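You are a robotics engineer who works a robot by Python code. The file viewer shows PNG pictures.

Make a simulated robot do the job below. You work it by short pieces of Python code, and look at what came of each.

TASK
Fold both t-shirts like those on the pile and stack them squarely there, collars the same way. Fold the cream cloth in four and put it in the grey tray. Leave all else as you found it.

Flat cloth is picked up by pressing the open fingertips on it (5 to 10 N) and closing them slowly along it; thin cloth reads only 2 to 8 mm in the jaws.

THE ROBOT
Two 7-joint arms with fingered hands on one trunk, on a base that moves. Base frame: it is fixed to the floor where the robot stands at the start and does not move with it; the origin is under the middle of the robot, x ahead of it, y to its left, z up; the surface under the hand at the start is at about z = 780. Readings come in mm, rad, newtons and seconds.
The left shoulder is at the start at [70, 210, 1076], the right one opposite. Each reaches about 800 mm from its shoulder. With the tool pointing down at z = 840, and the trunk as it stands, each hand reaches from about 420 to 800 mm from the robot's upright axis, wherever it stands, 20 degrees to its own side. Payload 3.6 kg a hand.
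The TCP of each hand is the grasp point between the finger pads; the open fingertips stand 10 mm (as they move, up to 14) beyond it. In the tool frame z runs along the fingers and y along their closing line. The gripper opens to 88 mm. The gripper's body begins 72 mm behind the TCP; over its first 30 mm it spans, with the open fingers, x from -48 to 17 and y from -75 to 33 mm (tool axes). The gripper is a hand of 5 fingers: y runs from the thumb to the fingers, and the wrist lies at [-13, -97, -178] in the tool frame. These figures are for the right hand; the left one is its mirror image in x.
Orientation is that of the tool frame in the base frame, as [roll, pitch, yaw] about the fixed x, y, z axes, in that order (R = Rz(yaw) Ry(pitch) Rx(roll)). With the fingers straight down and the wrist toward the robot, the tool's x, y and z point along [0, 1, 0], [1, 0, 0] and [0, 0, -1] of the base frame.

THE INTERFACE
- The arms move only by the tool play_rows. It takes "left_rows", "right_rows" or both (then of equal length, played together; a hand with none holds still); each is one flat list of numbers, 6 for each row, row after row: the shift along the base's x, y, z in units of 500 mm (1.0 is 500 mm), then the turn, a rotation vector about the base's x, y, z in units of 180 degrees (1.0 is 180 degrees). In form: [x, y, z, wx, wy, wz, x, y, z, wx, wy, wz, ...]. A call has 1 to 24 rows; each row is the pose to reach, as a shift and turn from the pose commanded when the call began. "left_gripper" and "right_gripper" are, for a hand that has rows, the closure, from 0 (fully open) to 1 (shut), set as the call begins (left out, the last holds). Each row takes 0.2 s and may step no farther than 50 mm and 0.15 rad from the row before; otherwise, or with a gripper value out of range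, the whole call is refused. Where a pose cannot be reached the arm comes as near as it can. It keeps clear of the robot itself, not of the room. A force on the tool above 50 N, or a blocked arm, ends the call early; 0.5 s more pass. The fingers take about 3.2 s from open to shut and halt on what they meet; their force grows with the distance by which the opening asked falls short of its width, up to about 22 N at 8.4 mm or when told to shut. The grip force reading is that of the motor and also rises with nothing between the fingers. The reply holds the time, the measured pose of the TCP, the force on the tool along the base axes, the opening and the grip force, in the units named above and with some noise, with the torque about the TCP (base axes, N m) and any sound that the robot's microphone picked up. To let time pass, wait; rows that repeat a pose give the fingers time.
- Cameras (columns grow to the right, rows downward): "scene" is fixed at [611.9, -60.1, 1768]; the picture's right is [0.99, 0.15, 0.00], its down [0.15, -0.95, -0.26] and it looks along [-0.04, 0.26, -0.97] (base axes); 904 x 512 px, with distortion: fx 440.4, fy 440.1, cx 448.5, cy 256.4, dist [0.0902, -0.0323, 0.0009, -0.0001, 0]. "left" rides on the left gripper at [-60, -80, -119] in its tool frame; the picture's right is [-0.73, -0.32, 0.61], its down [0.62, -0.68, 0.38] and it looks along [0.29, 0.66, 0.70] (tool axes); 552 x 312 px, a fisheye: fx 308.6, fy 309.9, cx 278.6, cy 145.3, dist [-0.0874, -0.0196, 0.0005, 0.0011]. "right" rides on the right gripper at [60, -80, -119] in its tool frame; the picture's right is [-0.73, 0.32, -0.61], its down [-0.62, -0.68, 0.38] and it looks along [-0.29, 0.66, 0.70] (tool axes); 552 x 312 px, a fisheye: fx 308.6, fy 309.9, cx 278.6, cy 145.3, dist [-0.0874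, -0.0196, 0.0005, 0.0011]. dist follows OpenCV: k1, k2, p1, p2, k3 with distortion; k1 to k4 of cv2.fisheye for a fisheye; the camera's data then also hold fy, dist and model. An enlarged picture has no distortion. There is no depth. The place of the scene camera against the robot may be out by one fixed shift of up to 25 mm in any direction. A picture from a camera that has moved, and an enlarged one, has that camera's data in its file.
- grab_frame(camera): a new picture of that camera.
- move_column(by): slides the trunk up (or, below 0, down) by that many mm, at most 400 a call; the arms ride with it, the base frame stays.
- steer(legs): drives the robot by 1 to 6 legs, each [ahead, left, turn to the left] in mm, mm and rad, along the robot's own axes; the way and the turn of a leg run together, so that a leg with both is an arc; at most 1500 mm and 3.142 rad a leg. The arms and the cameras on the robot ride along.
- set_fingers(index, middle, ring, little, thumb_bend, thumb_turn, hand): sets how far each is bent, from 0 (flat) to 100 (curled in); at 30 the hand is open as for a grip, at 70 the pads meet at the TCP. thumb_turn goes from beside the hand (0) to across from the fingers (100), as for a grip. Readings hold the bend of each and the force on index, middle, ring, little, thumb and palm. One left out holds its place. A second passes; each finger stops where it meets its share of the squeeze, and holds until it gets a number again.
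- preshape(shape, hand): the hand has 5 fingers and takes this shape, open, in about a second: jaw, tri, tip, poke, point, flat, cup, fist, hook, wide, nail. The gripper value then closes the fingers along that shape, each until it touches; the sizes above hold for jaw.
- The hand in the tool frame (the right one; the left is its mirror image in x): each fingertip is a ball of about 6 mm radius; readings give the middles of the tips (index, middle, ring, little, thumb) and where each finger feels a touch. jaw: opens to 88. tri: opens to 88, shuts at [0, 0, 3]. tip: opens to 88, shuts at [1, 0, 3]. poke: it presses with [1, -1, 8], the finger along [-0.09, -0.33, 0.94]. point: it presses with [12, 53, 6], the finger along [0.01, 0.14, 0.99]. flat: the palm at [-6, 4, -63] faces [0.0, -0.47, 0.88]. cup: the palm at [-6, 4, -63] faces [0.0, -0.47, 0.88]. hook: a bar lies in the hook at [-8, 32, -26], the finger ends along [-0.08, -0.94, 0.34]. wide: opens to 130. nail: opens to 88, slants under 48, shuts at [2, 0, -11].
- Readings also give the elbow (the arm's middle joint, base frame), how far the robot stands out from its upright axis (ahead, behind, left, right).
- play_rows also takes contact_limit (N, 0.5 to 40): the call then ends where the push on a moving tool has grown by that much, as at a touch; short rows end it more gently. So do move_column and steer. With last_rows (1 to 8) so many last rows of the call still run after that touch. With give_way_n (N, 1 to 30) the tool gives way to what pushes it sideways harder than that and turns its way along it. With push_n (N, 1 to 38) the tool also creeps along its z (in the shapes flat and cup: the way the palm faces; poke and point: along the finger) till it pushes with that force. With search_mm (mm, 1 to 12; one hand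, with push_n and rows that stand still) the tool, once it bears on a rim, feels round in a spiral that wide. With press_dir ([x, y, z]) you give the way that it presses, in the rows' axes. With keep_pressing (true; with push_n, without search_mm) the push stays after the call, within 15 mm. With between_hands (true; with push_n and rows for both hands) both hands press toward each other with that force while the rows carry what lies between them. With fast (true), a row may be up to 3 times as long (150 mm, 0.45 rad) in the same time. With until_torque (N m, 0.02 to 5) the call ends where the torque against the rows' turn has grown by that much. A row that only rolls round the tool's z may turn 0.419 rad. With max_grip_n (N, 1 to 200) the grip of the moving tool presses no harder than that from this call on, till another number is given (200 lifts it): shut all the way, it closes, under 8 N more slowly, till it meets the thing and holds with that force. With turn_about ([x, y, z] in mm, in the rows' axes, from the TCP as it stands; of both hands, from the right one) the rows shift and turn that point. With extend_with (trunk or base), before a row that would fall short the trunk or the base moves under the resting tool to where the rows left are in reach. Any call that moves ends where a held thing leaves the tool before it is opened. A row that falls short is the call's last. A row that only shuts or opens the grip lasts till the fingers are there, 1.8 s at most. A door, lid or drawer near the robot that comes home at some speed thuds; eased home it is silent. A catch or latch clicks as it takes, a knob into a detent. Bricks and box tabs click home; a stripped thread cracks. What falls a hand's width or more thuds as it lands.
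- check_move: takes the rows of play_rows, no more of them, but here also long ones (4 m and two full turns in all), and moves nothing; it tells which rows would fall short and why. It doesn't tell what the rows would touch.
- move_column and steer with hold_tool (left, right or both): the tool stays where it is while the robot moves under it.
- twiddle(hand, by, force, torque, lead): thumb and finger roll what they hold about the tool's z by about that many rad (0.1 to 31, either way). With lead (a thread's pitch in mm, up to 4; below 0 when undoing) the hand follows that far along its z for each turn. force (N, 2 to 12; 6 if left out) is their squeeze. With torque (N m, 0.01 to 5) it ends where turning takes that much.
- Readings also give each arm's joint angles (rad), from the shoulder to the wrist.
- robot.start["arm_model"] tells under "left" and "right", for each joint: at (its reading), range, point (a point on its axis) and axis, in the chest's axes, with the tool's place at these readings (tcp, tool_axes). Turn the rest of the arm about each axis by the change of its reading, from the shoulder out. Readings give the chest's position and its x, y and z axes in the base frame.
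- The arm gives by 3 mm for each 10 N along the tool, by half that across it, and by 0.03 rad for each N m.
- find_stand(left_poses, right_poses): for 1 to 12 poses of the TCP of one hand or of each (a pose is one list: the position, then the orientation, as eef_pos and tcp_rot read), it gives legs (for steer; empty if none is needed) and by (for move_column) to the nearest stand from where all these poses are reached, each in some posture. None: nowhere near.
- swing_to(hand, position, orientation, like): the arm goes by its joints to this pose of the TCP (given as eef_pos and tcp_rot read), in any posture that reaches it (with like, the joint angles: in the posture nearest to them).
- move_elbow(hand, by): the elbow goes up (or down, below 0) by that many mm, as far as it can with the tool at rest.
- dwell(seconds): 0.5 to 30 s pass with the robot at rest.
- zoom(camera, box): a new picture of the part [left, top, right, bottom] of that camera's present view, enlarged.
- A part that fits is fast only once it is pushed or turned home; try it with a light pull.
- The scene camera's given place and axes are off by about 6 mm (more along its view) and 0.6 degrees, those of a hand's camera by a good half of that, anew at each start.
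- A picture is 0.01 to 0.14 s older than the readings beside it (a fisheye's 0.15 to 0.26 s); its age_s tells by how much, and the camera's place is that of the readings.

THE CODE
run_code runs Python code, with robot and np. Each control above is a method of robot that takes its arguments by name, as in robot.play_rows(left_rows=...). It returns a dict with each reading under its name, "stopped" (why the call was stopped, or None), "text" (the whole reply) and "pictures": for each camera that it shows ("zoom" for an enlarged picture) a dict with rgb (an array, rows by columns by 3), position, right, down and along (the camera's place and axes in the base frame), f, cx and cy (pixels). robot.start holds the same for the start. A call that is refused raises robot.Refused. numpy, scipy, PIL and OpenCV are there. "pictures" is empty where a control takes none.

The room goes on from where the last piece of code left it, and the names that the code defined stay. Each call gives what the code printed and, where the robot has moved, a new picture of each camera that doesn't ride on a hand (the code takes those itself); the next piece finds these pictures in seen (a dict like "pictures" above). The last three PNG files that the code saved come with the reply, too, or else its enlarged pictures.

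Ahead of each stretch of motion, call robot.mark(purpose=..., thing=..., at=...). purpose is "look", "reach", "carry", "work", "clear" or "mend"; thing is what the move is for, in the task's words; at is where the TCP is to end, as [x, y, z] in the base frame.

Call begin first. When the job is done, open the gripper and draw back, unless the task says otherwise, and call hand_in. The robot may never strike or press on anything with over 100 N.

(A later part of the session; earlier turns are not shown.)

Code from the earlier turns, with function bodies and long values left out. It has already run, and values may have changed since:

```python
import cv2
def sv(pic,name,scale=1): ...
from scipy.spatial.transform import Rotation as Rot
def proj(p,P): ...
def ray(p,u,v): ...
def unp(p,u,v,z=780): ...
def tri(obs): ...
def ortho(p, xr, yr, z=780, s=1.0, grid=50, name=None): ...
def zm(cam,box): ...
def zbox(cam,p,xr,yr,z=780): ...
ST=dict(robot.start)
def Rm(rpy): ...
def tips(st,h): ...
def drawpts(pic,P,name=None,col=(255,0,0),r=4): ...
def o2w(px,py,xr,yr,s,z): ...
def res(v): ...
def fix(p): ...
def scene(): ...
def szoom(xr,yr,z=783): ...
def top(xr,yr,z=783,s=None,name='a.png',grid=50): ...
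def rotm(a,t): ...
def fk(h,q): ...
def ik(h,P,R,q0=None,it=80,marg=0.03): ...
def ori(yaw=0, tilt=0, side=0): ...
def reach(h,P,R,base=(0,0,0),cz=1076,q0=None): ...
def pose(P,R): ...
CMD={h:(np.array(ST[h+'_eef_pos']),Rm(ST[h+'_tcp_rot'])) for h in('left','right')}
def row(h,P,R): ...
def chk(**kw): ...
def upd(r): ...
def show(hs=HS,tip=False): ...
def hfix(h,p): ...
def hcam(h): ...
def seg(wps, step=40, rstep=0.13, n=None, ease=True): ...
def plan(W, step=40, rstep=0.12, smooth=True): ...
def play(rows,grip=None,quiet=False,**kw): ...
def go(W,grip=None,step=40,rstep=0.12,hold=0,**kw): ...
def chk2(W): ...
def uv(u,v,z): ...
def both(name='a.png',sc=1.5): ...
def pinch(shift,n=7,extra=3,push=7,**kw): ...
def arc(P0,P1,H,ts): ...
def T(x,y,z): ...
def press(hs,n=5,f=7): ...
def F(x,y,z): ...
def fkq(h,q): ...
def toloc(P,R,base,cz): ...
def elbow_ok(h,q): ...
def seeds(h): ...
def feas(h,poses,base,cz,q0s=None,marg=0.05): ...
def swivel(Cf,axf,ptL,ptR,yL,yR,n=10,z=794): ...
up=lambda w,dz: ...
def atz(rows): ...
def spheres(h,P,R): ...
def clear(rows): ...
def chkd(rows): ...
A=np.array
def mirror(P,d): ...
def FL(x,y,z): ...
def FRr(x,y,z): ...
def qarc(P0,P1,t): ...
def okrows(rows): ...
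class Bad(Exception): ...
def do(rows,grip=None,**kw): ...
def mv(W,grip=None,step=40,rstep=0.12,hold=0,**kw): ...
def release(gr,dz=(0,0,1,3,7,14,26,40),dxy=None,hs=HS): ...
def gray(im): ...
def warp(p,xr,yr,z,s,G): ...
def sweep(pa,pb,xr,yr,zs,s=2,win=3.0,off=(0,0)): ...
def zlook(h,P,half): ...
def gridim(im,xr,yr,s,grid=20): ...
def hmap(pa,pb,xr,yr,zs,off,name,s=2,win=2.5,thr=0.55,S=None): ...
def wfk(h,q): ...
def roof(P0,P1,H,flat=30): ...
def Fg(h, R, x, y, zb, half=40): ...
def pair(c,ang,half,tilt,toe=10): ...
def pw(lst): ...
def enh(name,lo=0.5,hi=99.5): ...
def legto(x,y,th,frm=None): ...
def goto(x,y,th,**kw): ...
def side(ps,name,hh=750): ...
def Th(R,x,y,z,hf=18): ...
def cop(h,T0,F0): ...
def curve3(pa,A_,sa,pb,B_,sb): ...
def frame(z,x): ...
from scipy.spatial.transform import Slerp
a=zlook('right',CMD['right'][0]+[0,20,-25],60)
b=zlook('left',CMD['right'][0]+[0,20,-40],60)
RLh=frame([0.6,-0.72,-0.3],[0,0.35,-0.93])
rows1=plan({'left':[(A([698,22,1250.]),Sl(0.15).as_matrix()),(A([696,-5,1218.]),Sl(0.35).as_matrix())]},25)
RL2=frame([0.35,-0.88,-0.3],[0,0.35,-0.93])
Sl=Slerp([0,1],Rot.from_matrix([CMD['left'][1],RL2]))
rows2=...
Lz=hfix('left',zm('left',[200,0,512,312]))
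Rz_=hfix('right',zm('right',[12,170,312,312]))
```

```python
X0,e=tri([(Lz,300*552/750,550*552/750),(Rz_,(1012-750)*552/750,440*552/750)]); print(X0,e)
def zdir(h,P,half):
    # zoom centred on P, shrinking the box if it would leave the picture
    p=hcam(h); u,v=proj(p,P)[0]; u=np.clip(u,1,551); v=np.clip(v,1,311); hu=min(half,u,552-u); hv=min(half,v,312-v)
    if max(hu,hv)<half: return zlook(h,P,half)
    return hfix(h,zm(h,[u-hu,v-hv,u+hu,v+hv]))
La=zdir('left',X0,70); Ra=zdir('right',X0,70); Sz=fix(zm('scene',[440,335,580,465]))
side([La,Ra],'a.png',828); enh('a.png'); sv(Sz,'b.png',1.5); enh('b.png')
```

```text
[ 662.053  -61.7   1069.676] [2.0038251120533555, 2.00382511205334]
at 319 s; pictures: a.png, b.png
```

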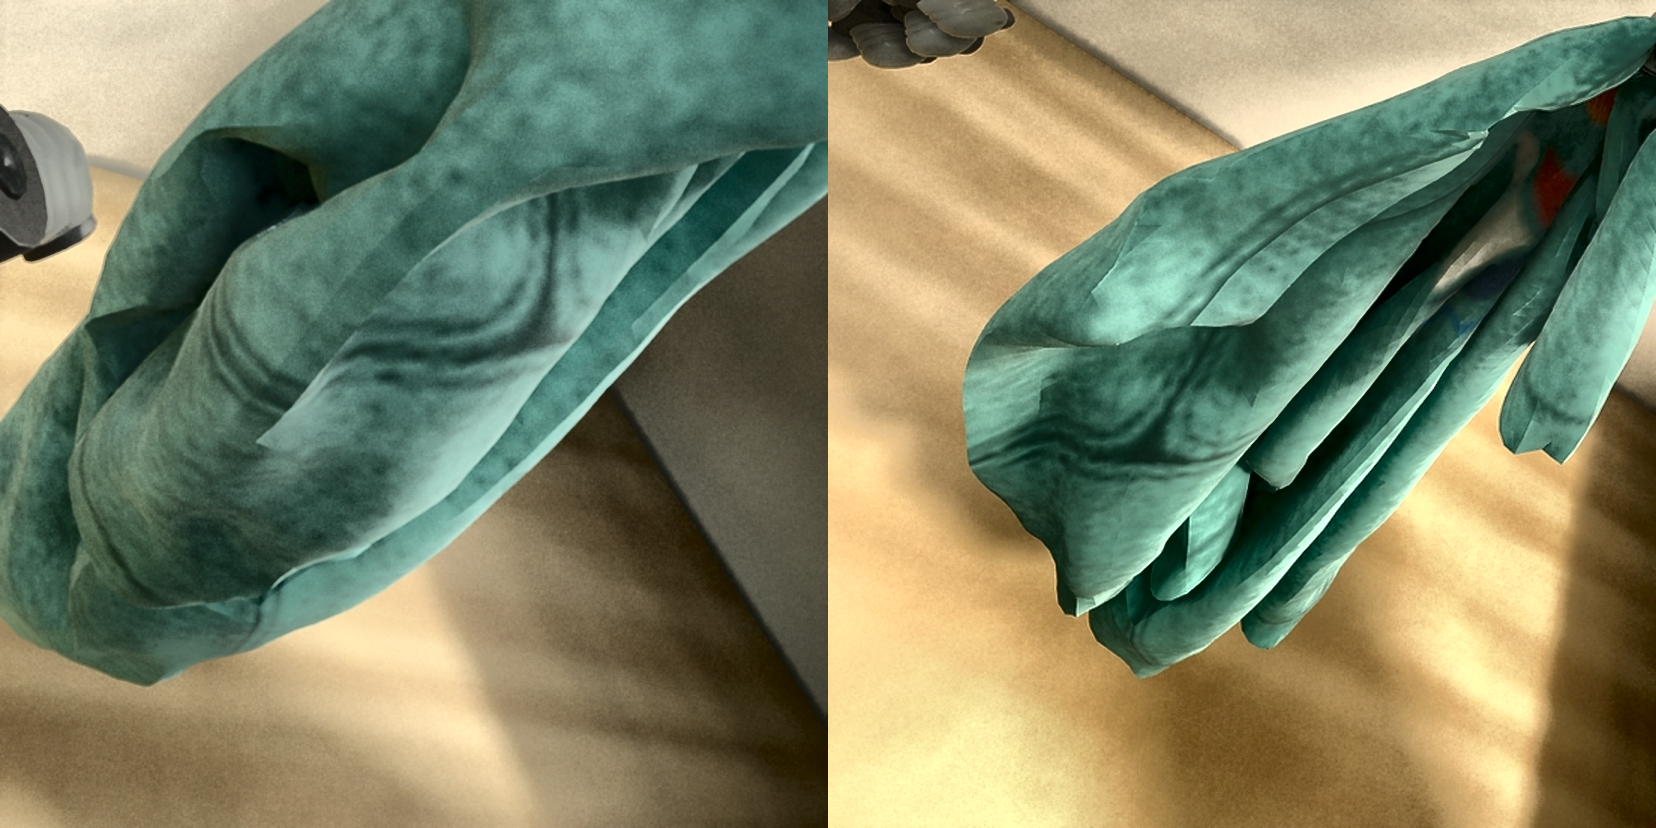

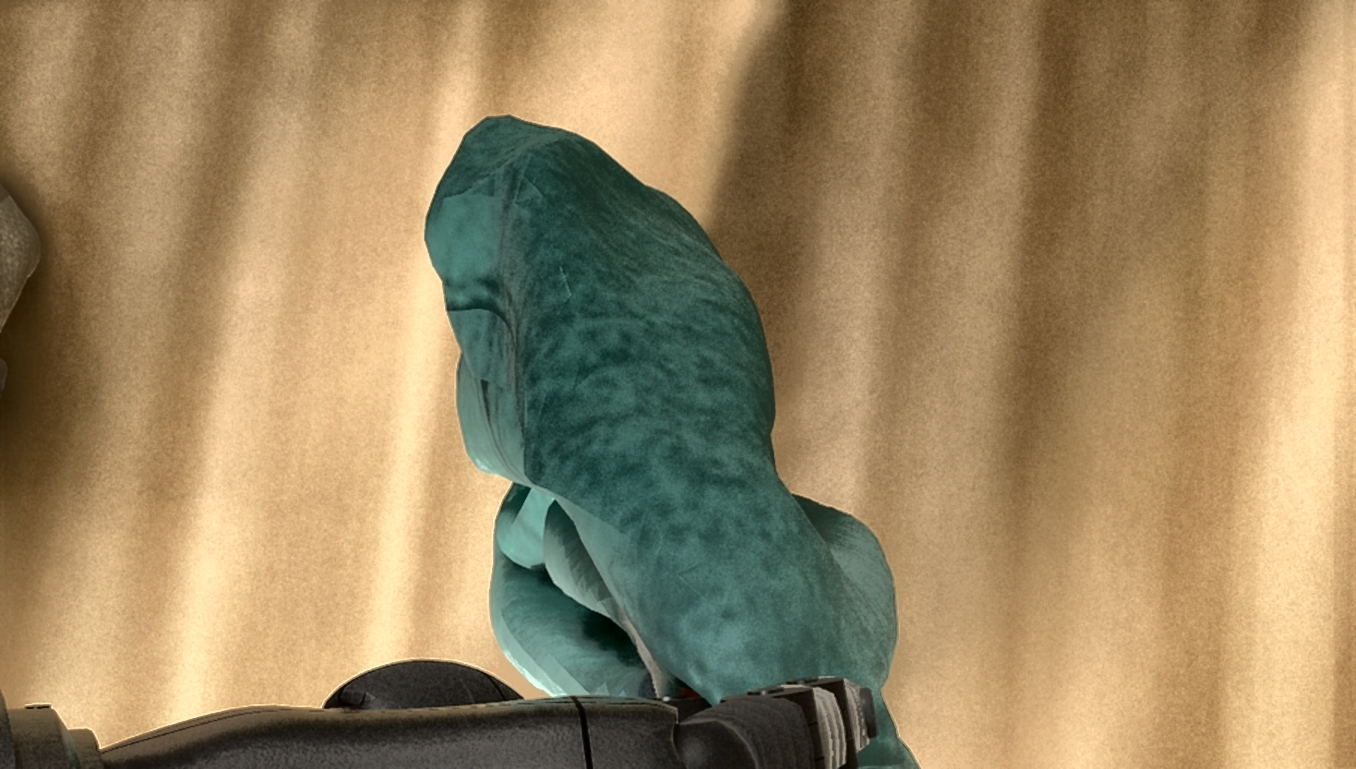

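```python
JL,e=tri([(La,528/1.5,352/1.5),(Ra,(1152-828)/1.5,450/1.5)]); print('JL',JL.round(1),np.round(e,1))
sh=lambda L:[(u-828,v) for u,v in L]
print('armhole back'); curve3(La,[(480,348),(420,345),(360,350),(290,400),(230,365),(205,320)],1.5,Ra,sh([(1152,450),(1120,440),(1090,428),(1050,425),(1010,440),(972,458)]),1.5)
print('armhole front'); curve3(La,[(528,352),(550,348),(568,343)],1.5,Ra,sh([(1152,450),(1180,460),(1210,462),(1238,457)]),1.5)
print('shoulder'); curve3(La,[(540,320),(548,260),(550,200)],1.5,Ra,sh([(1152,450),(1165,410),(1185,375),(1212,332)]),1.5)
X,e=tri([(La,280/1.5,588/1.5),(Ra,(1078-828)/1.5,614/1.5)]); print('cuff',X.round(1),e)
Rz2=hfix('right',zm('right',[100,282,160,312])); sv(Rz2,'a.png',1.5)
# vertical-plane sweep
def sweepx(pa,pb,yr,zr,xs,s=2,win=3):
    Ga=cv2.GaussianBlur(cv2.cvtColor(pa['rgb'],cv2.COLOR_RGB2GRAY).astype(np.float32),(0,0),0.8); Gb=cv2.GaussianBlur(cv2.cvtColor(pb['rgb'],cv2.COLOR_RGB2GRAY).astype(np.float32),(0,0),0.8)
    Y,Z=np.meshgrid(np.arange(yr[1],yr[0],-1/s),np.arange(zr[1],zr[0],-1/s)); B=lambda x,k:cv2.GaussianBlur(x,(0,0),k*s); C=[]
    def wp(p,G,X):
        q=proj(p,np.stack([np.broadcast_to(X,Y.shape).ravel(),Y.ravel(),Z.ravel()],1)).reshape(Y.shape+(2,)).astype(np.float32); return cv2.remap(G,q[...,0],q[...,1],cv2.INTER_LINEAR)
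    for x in xs:
        a=wp(pa,Ga,x); b=wp(pb,Gb,x); a=a-B(a,2); b=b-B(b,2); C.append(B(a*b,win)/np.sqrt((B(a*a,win)+.05)*(B(b*b,win)+.05)))
    C=A(C); return A(xs)[C.argmax(0)],C.max(0),wp
print(La['position'],Ra['position'])
```

```text
JL [ 645.   -65.2 1102.7] [0.7 0.7]
armhole back
   [ 632.6  -36.2 1113.3] 0.0 231
   [ 638.8  -36.6 1103.9] 0.0 201
   [ 652.   -48.2 1084.4] 0.0 96
   [ 640.7  -28.5 1082.7] 0.0 278
   [ 661.6  -41.5 1061.1] 0.0 120
   [ 659.4  -31.2 1068.1] 3.8 179
armhole front
   [ 651.1  -77.3 1095.3] 0.0 146
   [ 651.8  -81.8 1096.8] 0.0 201
   [ 651.2  -83.  1099.7] 0.0 222
shoulder
   [ 645.7  -63.3 1108.6] 0.0 34
   [ 649.1  -58.6 1118.1] 0.0 137
   [ 653.9  -55.5 1125.8] 0.0 235
cuff [ 649.3  -82.2 1015.7] [0.6418613265982774, 0.6418613265984866]
[ 535.024  130.826 1219.724] [ 539.64   -75.993 1347.288]
at 319 s; pictures: a.png
```

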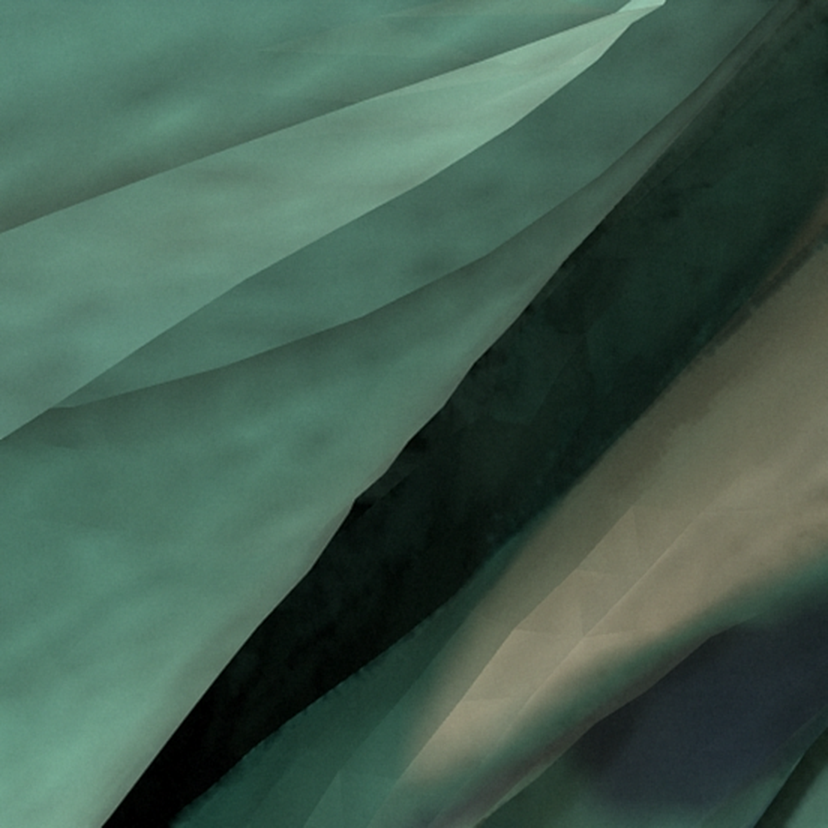

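```python
base=ST['robot x, y, heading']; cz=ST['chest position'][2]; qr=A(ST['right_joint angles']); ql=A(ST['left_joint angles'])
for P in ([690,-108,1305],[640,-160,1305],[620,-200,1305],[680,-200,1305],[600,-100,1305]):
    for tilt in (40,20,0):
        best=None
        for yaw in range(-30,-141,-10):
            poses=[(CMD['right'][0]+(A(P)-CMD['right'][0])*s,ori(10+(yaw-10)*s,40+(tilt-40)*s)) for s in (0.25,0.5,0.75,1)]
            Q=feas('right',poses,base,cz,[qr])
            if Q is None: break
            best=(yaw,np.round(Q[-1],2).tolist())
        print(P,tilt,best)
for u,v in [(500,115),(428,230),(458,370),(480,468),(580,135),(755,300),(775,470)]:
    print((u,v),unp(Sz,u/1.5,v/1.5,1100).round(0))
```

```text
[690, -108, 1305] 40 (-50, [2.5, -0.32, -2.29, 0.72, 1.56, -1.36, 1.32])
[690, -108, 1305] 20 (-30, [2.38, -0.19, -1.9, 0.5, 1.64, -1.36, 0.81])
[690, -108, 1305] 0 None
[640, -160, 1305] 40 (-60, [2.7, -0.26, -2.52, 1.01, 1.76, -1.36, 1.46])
[640, -160, 1305] 20 (-50, [2.64, -0.2, -2.52, 0.76, 2.12, -1.36, 1.07])
[640, -160, 1305] 0 None
[620, -200, 1305] 40 (-60, [2.74, -0.11, -2.45, 1.18, 1.63, -1.36, 1.52])
[620, -200, 1305] 20 (-50, [2.67, -0.02, -2.37, 0.95, 1.93, -1.36, 1.13])
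[620, -200, 1305] 0 None
[680, -200, 1305] 40 (-60, [2.49, -0.24, -2.47, 0.74, 1.62, -1.36, 1.34])
[680, -200, 1305] 20 (-40, [2.4, -0.07, -2.07, 0.56, 1.69, -1.36, 0.85])
[680, -200, 1305] 0 None
[600, -100, 1305] 40 (-50, [2.84, -0.16, -2.29, 1.3, 1.67, -1.36, 1.56])
[600, -100, 1305] 20 (-50, [2.83, -0.26, -2.52, 0.96, 2.24, -1.36, 1.18])
[600, -100, 1305] 0 None
(500, 115) [ 642.   -6. 1100.]
(428, 230) [ 629.  -34. 1100.]
(458, 370) [ 641.  -64. 1100.]
(480, 468) [ 649.  -84. 1100.]
(580, 135) [ 662.   -7. 1100.]
(755, 300) [ 706.  -38. 1100.]
(775, 470) [ 715.  -74. 1100.]
at 319 s; pictures: none, as the robot has not moved
```

```python
def hsL(az,el,roll=0):
    z=A([np.cos(np.radians(az))*np.cos(np.radians(el)),np.sin(np.radians(az))*np.cos(np.radians(el)),-np.sin(np.radians(el))]); R=frame(z,[0,0,-1]); return R@Rot.from_euler('z',roll,degrees=True).as_matrix()
for P in ([705,-143,1103],[705,-48,1103],[740,-60,1103]):
  for el in (-15,15,40):
    best=None
    for az in range(-70,31,10):
        R=hsL(az,el); Sl=Slerp([0,1],Rot.from_matrix([CMD['left'][1],R])); P1=A(P)-70*R[:,2]
        poses=[(CMD['left'][0]+(P1-CMD['left'][0])*s,Sl(s).as_matrix()) for s in (0.33,0.66,1)]+[(A(P)+25*R[:,2],R)]
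        Q=feas('left',poses,base,cz,[ql])
        if Q is not None: best=(az,np.round(Q[-2],2).tolist())
    print(P,el,best)
```

```text
[705, -143, 1103] -15 (-40, [0.66, -0.03, -0.78, 1.86, -1.04, -1.32, 2.6])
[705, -143, 1103] 15 (-70, [1.77, 0.71, -1.56, 2.0, 0.46, -1.14, 2.81])
[705, -143, 1103] 40 (-40, [2.46, 0.07, -2.15, 1.54, 1.46, -1.36, 2.87])
[705, -48, 1103] -15 (-40, [0.54, 0.19, -0.66, 2.17, -0.9, -1.31, 2.51])
[705, -48, 1103] 15 (-60, [1.81, 0.92, -1.56, 2.24, 0.47, -1.33, 2.86])
[705, -48, 1103] 40 (-40, [2.57, 0.36, -2.19, 1.86, 1.38, -1.36, 2.91])
[740, -60, 1103] -15 (-40, [0.68, 0.28, -0.74, 2.04, -0.81, -1.35, 2.65])
[740, -60, 1103] 15 (-60, [1.79, 0.87, -1.57, 2.1, 0.46, -1.24, 2.83])
[740, -60, 1103] 40 (-40, [2.46, 0.35, -2.15, 1.72, 1.32, -1.36, 2.82])
at 319 s; pictures: none, as the robot has not moved
```

```python
def oriR(yaw,tilt,roll): return ori(yaw,tilt)@Rot.from_euler('y',roll,degrees=True).as_matrix()
print(oriR(0,0,30)[:,2],oriR(0,0,-30)[:,2])
for P in ([690,-108,1305],[650,-180,1305]):
  for tilt in (30,0):
    for roll in (0,25,45,65):
        best=None
        for yaw in range(-30,-141,-10):
            R=oriR(yaw,tilt,roll); Sl=Slerp([0,1],Rot.from_matrix([CMD['right'][1],R]))
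            poses=[(CMD['right'][0]+(A(P)-CMD['right'][0])*s,Sl(s).as_matrix()) for s in (0.25,0.5,0.75,1)]
            Q=feas('right',poses,base,cz,[qr])
            if Q is not None: best=(yaw,np.round(Q[-1],2).tolist())
        print(P,tilt,roll,best)
```

```text
[ 0.     0.5   -0.866] [ 0.    -0.5   -0.866]
[690, -108, 1305] 30 0 (-40, [2.44, -0.19, -2.01, 0.71, 1.5, -1.36, 1.12])
[690, -108, 1305] 30 25 (-70, [2.53, -0.28, -2.3, 0.74, 1.68, -1.36, 1.67])
[690, -108, 1305] 30 45 (-90, [2.59, -0.35, -2.44, 0.86, 1.66, -1.36, 2.13])
[690, -108, 1305] 30 65 (-100, [2.61, -0.3, -2.4, 1.11, 1.39, -1.36, 2.59])
[690, -108, 1305] 0 0 None
[690, -108, 1305] 0 25 None
[690, -108, 1305] 0 45 (-80, [2.49, -0.12, -2.1, 0.78, 1.79, -1.36, 2.06])
[690, -108, 1305] 0 65 (-100, [2.58, -0.23, -2.29, 0.95, 1.66, -1.36, 2.71])
[650, -180, 1305] 30 0 (-50, [2.59, -0.06, -2.25, 0.96, 1.64, -1.36, 1.27])
[650, -180, 1305] 30 25 (-80, [2.67, -0.19, -2.48, 0.98, 1.79, -1.36, 1.79])
[650, -180, 1305] 30 45 (-90, [2.68, -0.05, -2.34, 1.25, 1.46, -1.36, 2.25])
[650, -180, 1305] 30 65 (-100, [2.7, -0.04, -2.38, 1.44, 1.24, -1.36, 2.7])
[650, -180, 1305] 0 0 None
[650, -180, 1305] 0 25 (-60, [2.55, -0.01, -2.35, 0.69, 2.24, -1.36, 1.31])
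[650, -180, 1305] 0 45 (-90, [2.63, 0.02, -2.27, 1.02, 1.85, -1.36, 2.2])
[650, -180, 1305] 0 65 (-110, [2.7, -0.16, -2.47, 1.14, 1.77, -1.36, 2.8])
at 319 s; pictures: none, as the robot has not moved
```

```python
robot.mark(purpose='reach',thing='teal t-shirt',at=[700,-140,1105])
R1=oriR(-88,30,45); Sr=Slerp([0,1],Rot.from_matrix([CMD['right'][1],R1])); R2=hsL(-48,36); Sl=Slerp([0,1],Rot.from_matrix([CMD['left'][1],R2]))
W={'right':[(A([670,-145,1308.]),Sr(0.5).as_matrix()),(A([660,-170,1310.]),R1)],'left':[(A([640,30,1150.]),Sl(0.4).as_matrix()),(A([630,-40,1175.]),R2)]}
rows=plan(W,30,0.11); chkd(rows)
```

```text
every row is in reach
rows 13 clear (np.float64(-1.5), 12)
at 319 s; pictures: scene
```

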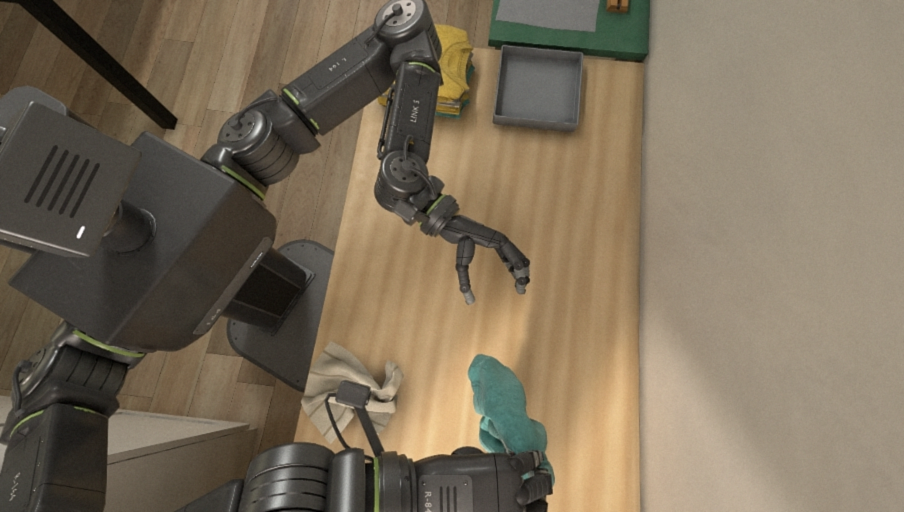

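```python
for az,el in [(-48,-10),(-55,0),(-45,-15),(-60,5)]:
    R2=hsL(az,el); Sl=Slerp([0,1],Rot.from_matrix([CMD['left'][1],R2])); Jp=A([708,-135,1108.]); P1=Jp-75*R2[:,2]
    W={'right':[(A([670,-145,1308.]),Sr(0.5).as_matrix()),(A([660,-170,1310.]),R1),(A([660,-170,1310.]),R1)],'left':[(A([650,20,1125.]),Sl(0.45).as_matrix()),(P1,R2),(Jp+25*R2[:,2],R2)]}
    print(az,el); chkd(plan(W,30,0.11))
```

```text
-48 -10
left hand would fall short: row 8, 9, 10, 11, 12, 13, 14, 15 (row 8: joint 6, 7 at its end (1 is at the shoulder); short by 16.0 mm and 0.07 rad; another posture of the arm reaches the last pose; with extend_with the robot looks for a place from which the rows are in reach)
rows 16 clear (np.float64(130.2), 15)
-55 0
left hand would fall short: row 9, 10, 11, 12, 13, 14, 15 (row 9: joint 6, 7 at its end (1 is at the shoulder); short by 5.0 mm and 0.017 rad; another posture of the arm reaches the last pose; with extend_with the robot looks for a place from which the rows are in reach)
rows 16 clear (np.float64(113.9), 15)
-45 -15
left hand would fall short: row 7, 8, 9, 10, 11, 12, 13, 14, 15 (row 7: joint 6, 7 at its end (1 is at the shoulder); short by 9.0 mm and 0.052 rad; another posture of the arm reaches the last pose; with extend_with the robot looks for a place from which the rows are in reach)
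rows 16 clear (np.float64(139.1), 15)
-60 5
every row is in reach
rows 16 clear (np.float64(107.1), 15)
at 319 s; pictures: scene
```

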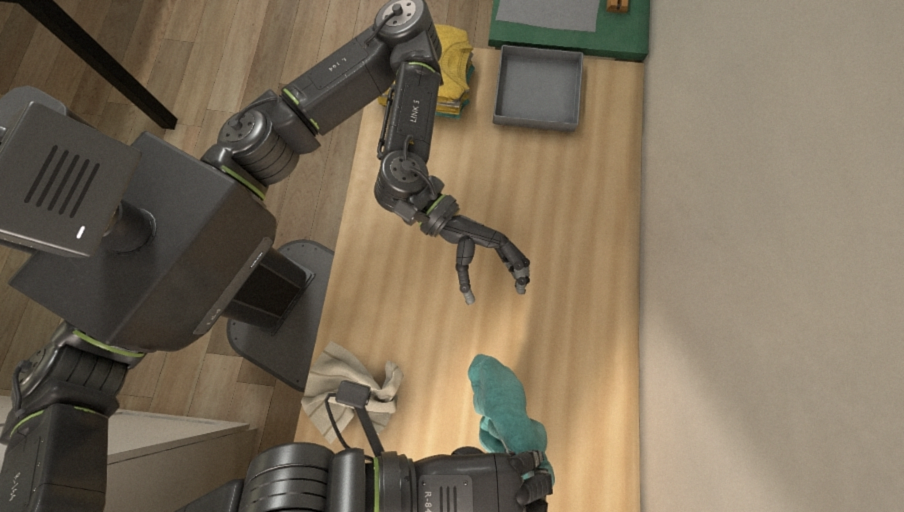

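```python
R2=hsL(-60,5); Sl=Slerp([0,1],Rot.from_matrix([CMD['left'][1],R2])); P1=Jp-115*R2[:,2]
W={'right':[(A([670,-145,1308.]),Sr(0.5).as_matrix()),(A([660,-170,1310.]),R1)],'left':[(A([650,30,1128.]),Sl(0.45).as_matrix()),(P1,R2)]}
r=mv(W,step=30,rstep=0.11); show()
La=zlook('left',Jp,90); Ra=zlook('right',Jp,100); Sz=fix(zm('scene',[440,400,600,512]))
side([La,Ra],'a.png',828); sv(Sz,'b.png',1.2)
```

```text
left hand would fall short: row 13 (row 13: joint 6, 7 at its end (1 is at the shoulder); short by 12.0 mm and 0.035 rad; another posture of the arm reaches the last pose; with extend_with the robot looks for a place from which the rows are in reach)
Traceback (most recent call last):
  File "code125", line 3, in <module>
    r=mv(W,step=30,rstep=0.11); show()
  File "code52", line 18, in mv
    return do(rows,grip,**kw)
  File "code52", line 11, in do
    if not okrows(rows): raise Bad('not played')
                         ^^^^^^^^^^^^^^^^^^^^^^^
Bad: not played
at 319 s; pictures: scene
```

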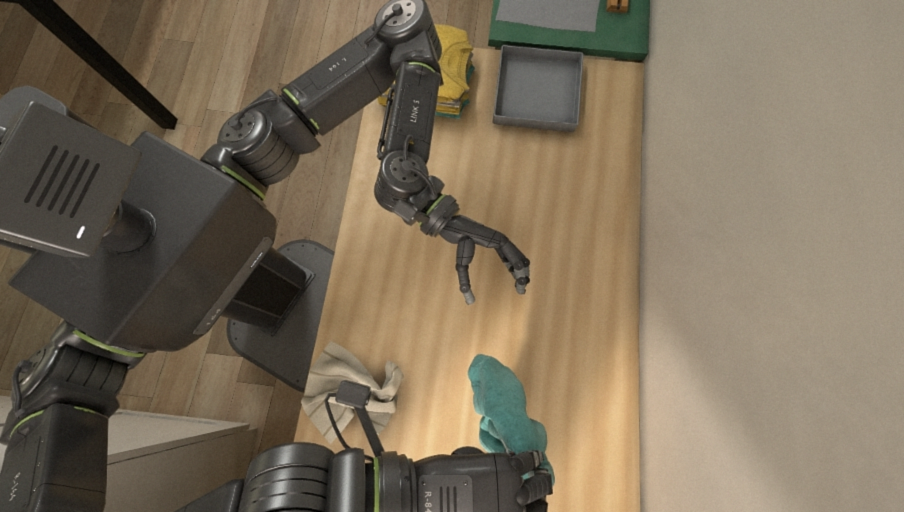

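```python
R2=hsL(-66,5); Sl=Slerp([0,1],Rot.from_matrix([CMD['left'][1],R2])); P1=Jp-110*R2[:,2]
W={'right':[(A([670,-145,1308.]),Sr(0.5).as_matrix()),(A([660,-170,1310.]),R1)],'left':[(A([655,30,1128.]),Sl(0.45).as_matrix()),(P1,R2)]}
r=mv(W,step=30,rstep=0.11); show()
La=zlook('left',Jp,90); Ra=zlook('right',Jp,100); Sz=fix(zm('scene',[440,400,600,512]))
side([La,Ra],'a.png',828); sv(Sz,'b.png',1.2)
```

```text
t 321.9 stop None base [95.3, 97.5, -0.367] chest z 1078.0
  left [663.4, -35.0, 1117.8] [-3.083, 1.482, 2.049] F [0.1, -1.8, -1.8] gap 57.9 gf 0.0 ff [0.1, 0.0, 0.1, 0.0, 0.1, 0.0] q [1.58, 0.82, -1.42, 2.21, 0.21, -1.28, 2.94] el [526.0, 377.0, 1084.9]
  right [660.2, -169.3, 1310.2] [2.458, -0.658, 0.499] F [0.5, 0.0, 0.5] gap 0.0 gf 22.0 ff [0.0, 0.1, 0.1, 0.0, 0.1, 0.0] q [2.62, -0.02, -2.22, 1.21, 1.36, -1.41, 2.2] el [254.0, -157.0, 1334.0]
at 323 s; pictures: scene, a.png, b.png
```

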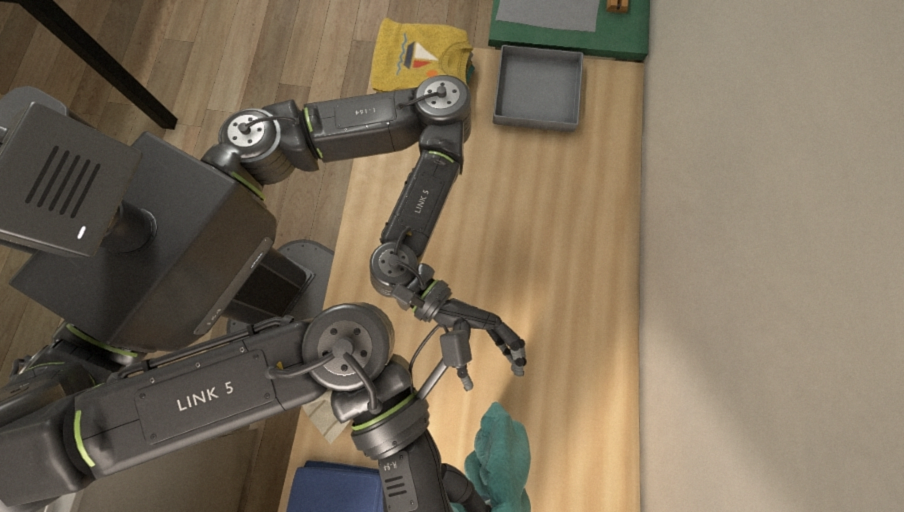

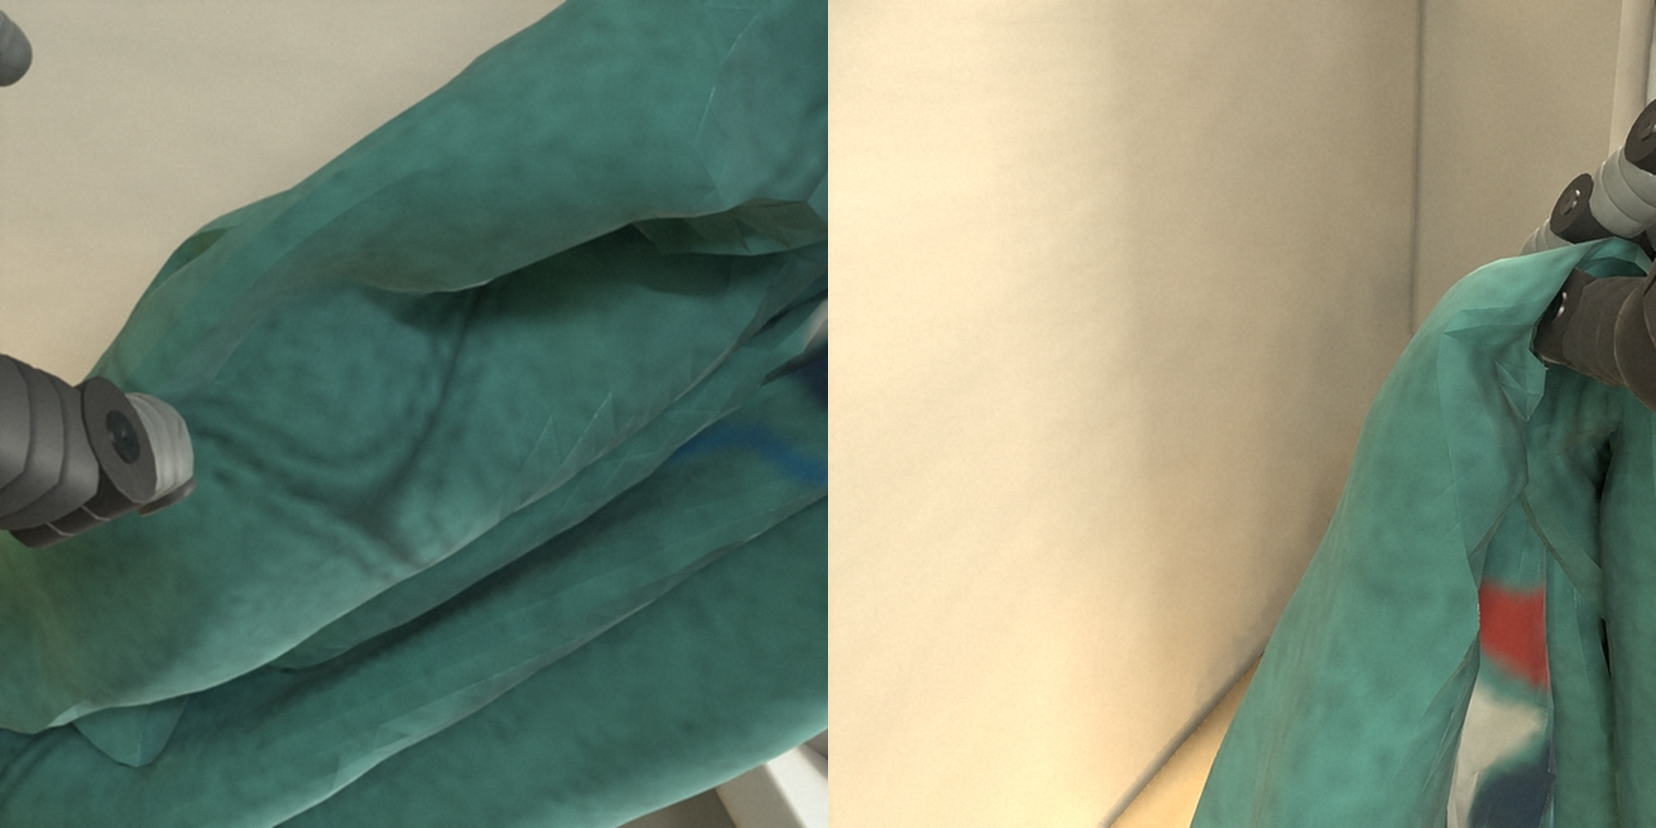

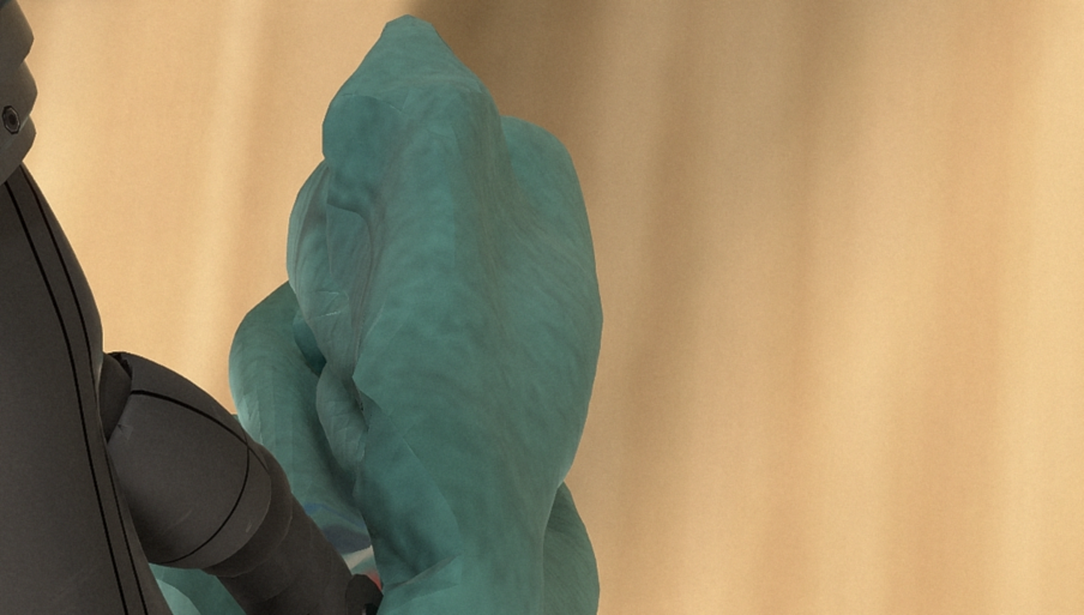

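```python
P=CMD['right'][0].copy()
rows={'right':[(P+A([0,-10,0])*s,oriR(-88+3*s,30-48*s,45+7*s)) for s in np.linspace(0,1,10)[1:]]}
chkd(rows)
r=do(rows); show()
La=hcam('left'); Ra=hcam('right'); Sz=fix(zm('scene',[420,380,600,512]))
side([La,Ra],'a.png',470); sv(Sz,'b.png',1.2)
```

```text
every row is in reach
rows 9 clear (np.float64(129.2), 0)
t 325.6 stop None base [95.3, 97.5, -0.367] chest z 1077.9
  left [663.4, -35.7, 1117.6] [-3.084, 1.48, 2.049] F [0.0, -1.3, -1.9] gap 57.9 gf 0.1 ff [0.0, 0.0, 0.0, 0.1, 0.0, 0.0] q [1.58, 0.82, -1.42, 2.21, 0.21, -1.28, 2.94] el [526.0, 377.0, 1084.9]
  right [660.3, -180.3, 1310.5] [-2.655, -0.84, -0.287] F [0.5, 0.2, 0.3] gap 0.0 gf 22.1 ff [0.0, 0.1, 0.0, 0.0, 0.0, 0.0] q [2.51, 0.19, -1.99, 1.01, 1.79, -1.35, 2.29] el [252.0, -221.0, 1318.0]
at 327 s; pictures: scene, a.png, b.png
```

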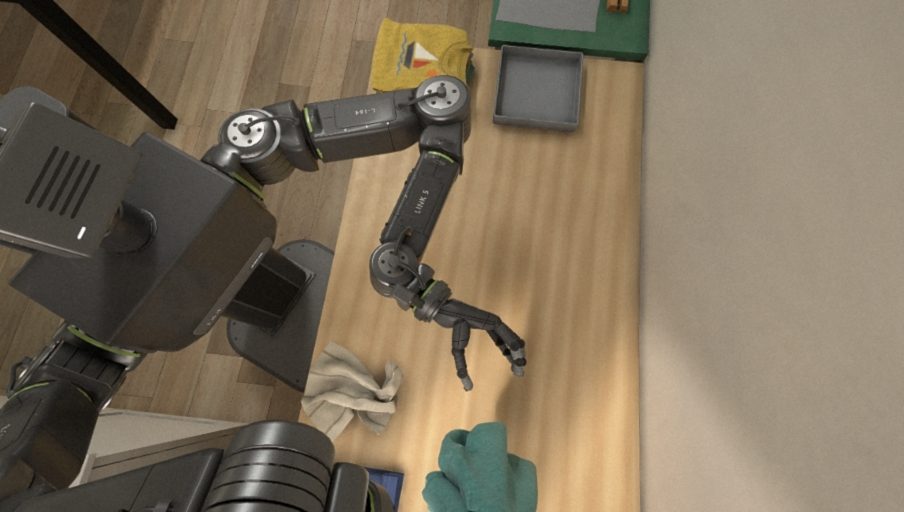

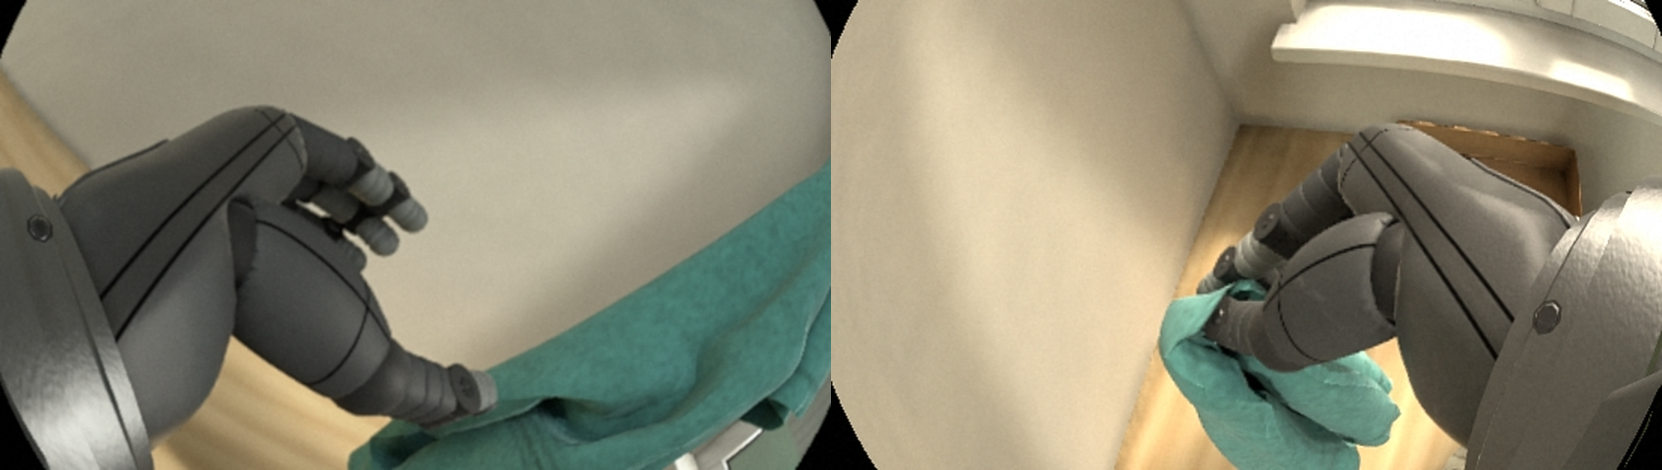

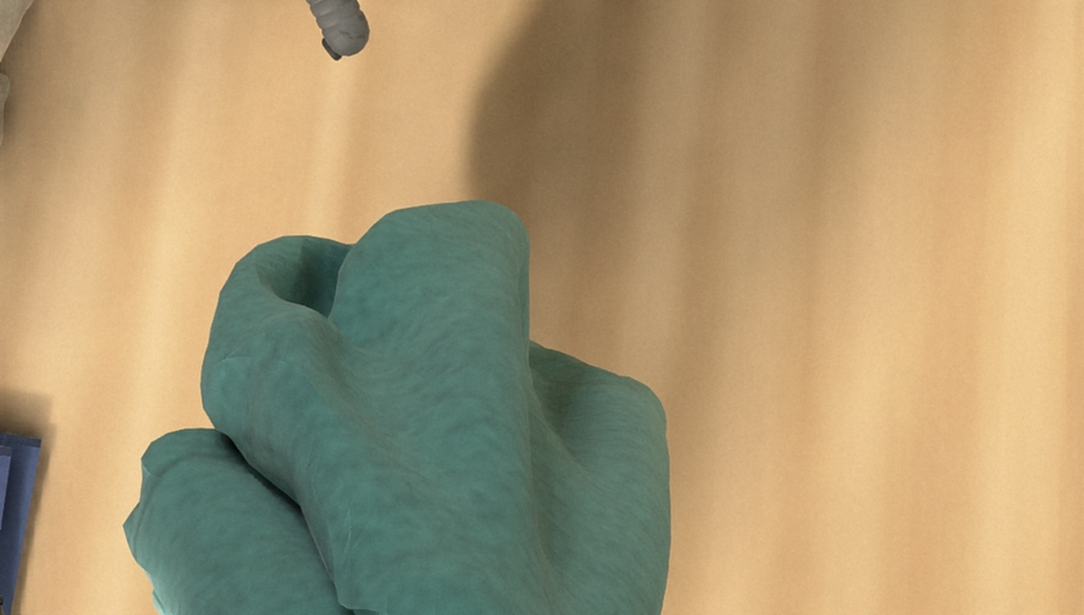

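```python
R1=ori(-12,45); Sr=Slerp([0,1],Rot.from_matrix([CMD['right'][1],R1])); R2=hsL(-72,5)
robot.mark(purpose='reach',thing='teal t-shirt',at=[665,-90,1020])
W={'right':[(A([675,-170,1320.]),Sr(0.5).as_matrix()),(A([690,-160,1330.]),R1)],'left':[(A([660,-10,1075.]),hsL(-70,5)),(A([660,0,1030.]),R2)]}
r=mv(W,step=30,rstep=0.12); show()
La=hfix('left',zm('left',[200,60,452,312])); Ra=hfix('right',zm('right',[12,170,312,312]))
side([La,Ra],'a.png',828)
```

```text
t 329.9 stop None base [95.3, 97.5, -0.367] chest z 1077.9
  left [659.7, 0.0, 1029.8] [3.064, 1.482, 1.809] F [0.1, -2.3, -1.2] gap 57.9 gf 0.0 ff [0.0, 0.0, 0.1, 0.0, 0.0, 0.0] q [0.94, 0.93, -1.02, 2.27, -0.03, -1.0, 2.74] el [481.0, 424.0, 970.0]
  right [690.1, -159.5, 1329.4] [2.354, -0.005, 1.363] F [-0.1, 0.9, -0.4] gap 0.0 gf 22.4 ff [0.0, 0.1, 0.0, 0.0, 0.1, 0.1] q [2.54, 0.29, -2.06, 1.3, 1.29, -0.74, 1.18] el [233.0, -246.0, 1319.0]
at 331 s; pictures: scene, a.png
```

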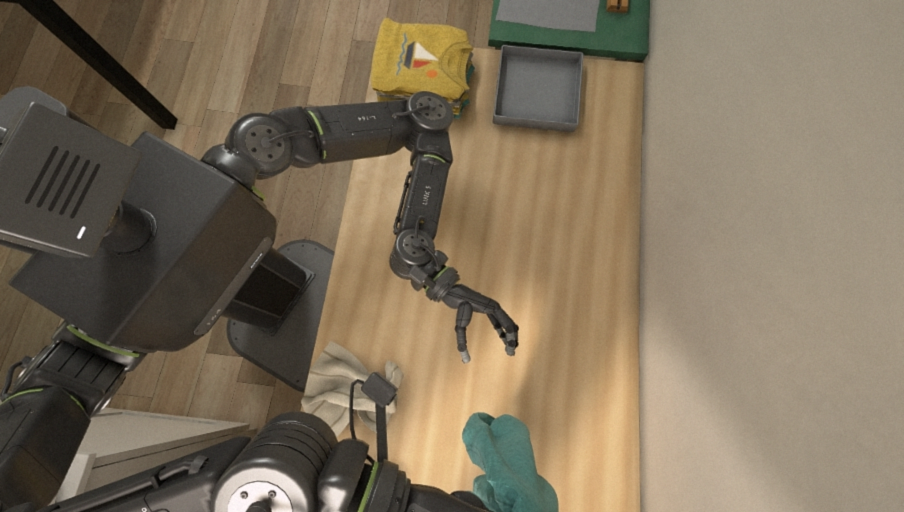

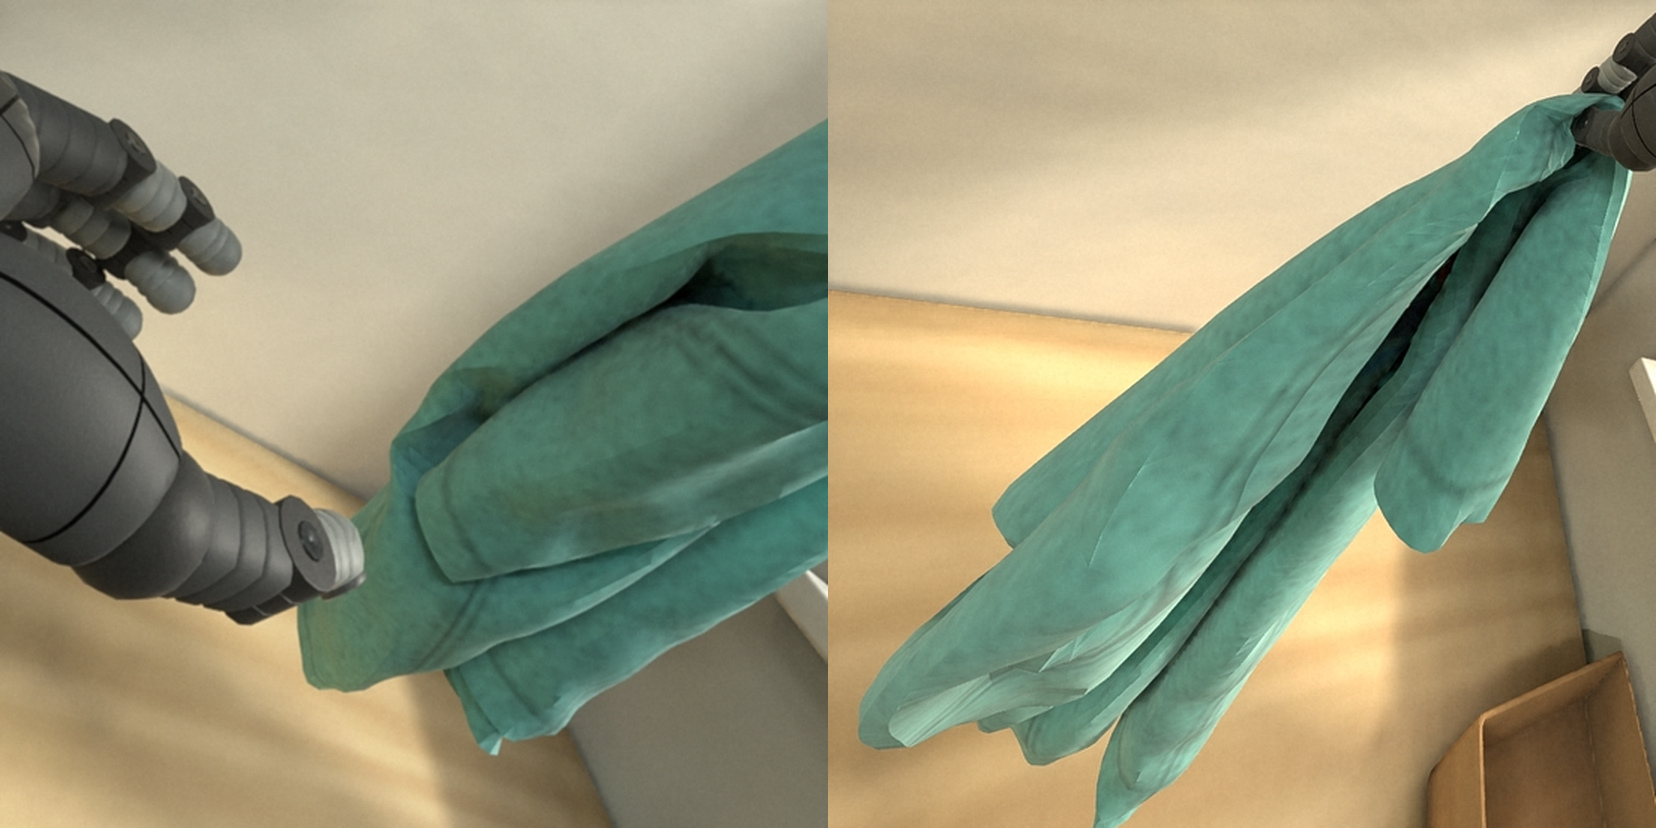

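```python
Sz=fix(zm('scene',[440,395,580,505])); sv(Sz,'b.png',1.3); enh('b.png')
for a in [(455,582),(418,490),(320,688),(495,753)]:
    for b in [(1080,698),(905,745),(870,745),(1040,765),(985,728),(1100,826),(1012,548)]:
        X,e=tri([(La,a[0]/1.5,a[1]/1.5),(Ra,(b[0]-828)/1.5,b[1]/1.5)])
        if e[0]<7: print(a,b,X.round(0),round(e[0],1),(proj(Sz,X)[0]*1.3).round(0))
L2=zlook('left',[660,-110,1020],55); sv(L2,'a.png',1.5); enh('a.png'); print(La['position'])
```

```text
(455, 582) (1080, 698) [ 691. -153.  983.] 4.2 [486. 394.]
(455, 582) (905, 745) [ 674. -108. 1006.] 5.1 [447. 204.]
(455, 582) (985, 728) [ 680. -127.  996.] 0.8 [461. 283.]
(418, 490) (870, 745) [ 682.  -94. 1012.] 5.1 [492. 153.]
(320, 688) (1080, 698) [ 711. -175.  897.] 6.0 [515. 437.]
(320, 688) (1040, 765) [ 699. -168.  903.] 1.0 [477. 409.]
(495, 753) (1100, 826) [ 662. -190.  955.] 1.3 [344. 508.]
[ 550.186   78.82  1097.531]
at 331 s; pictures: b.png, a.png
```

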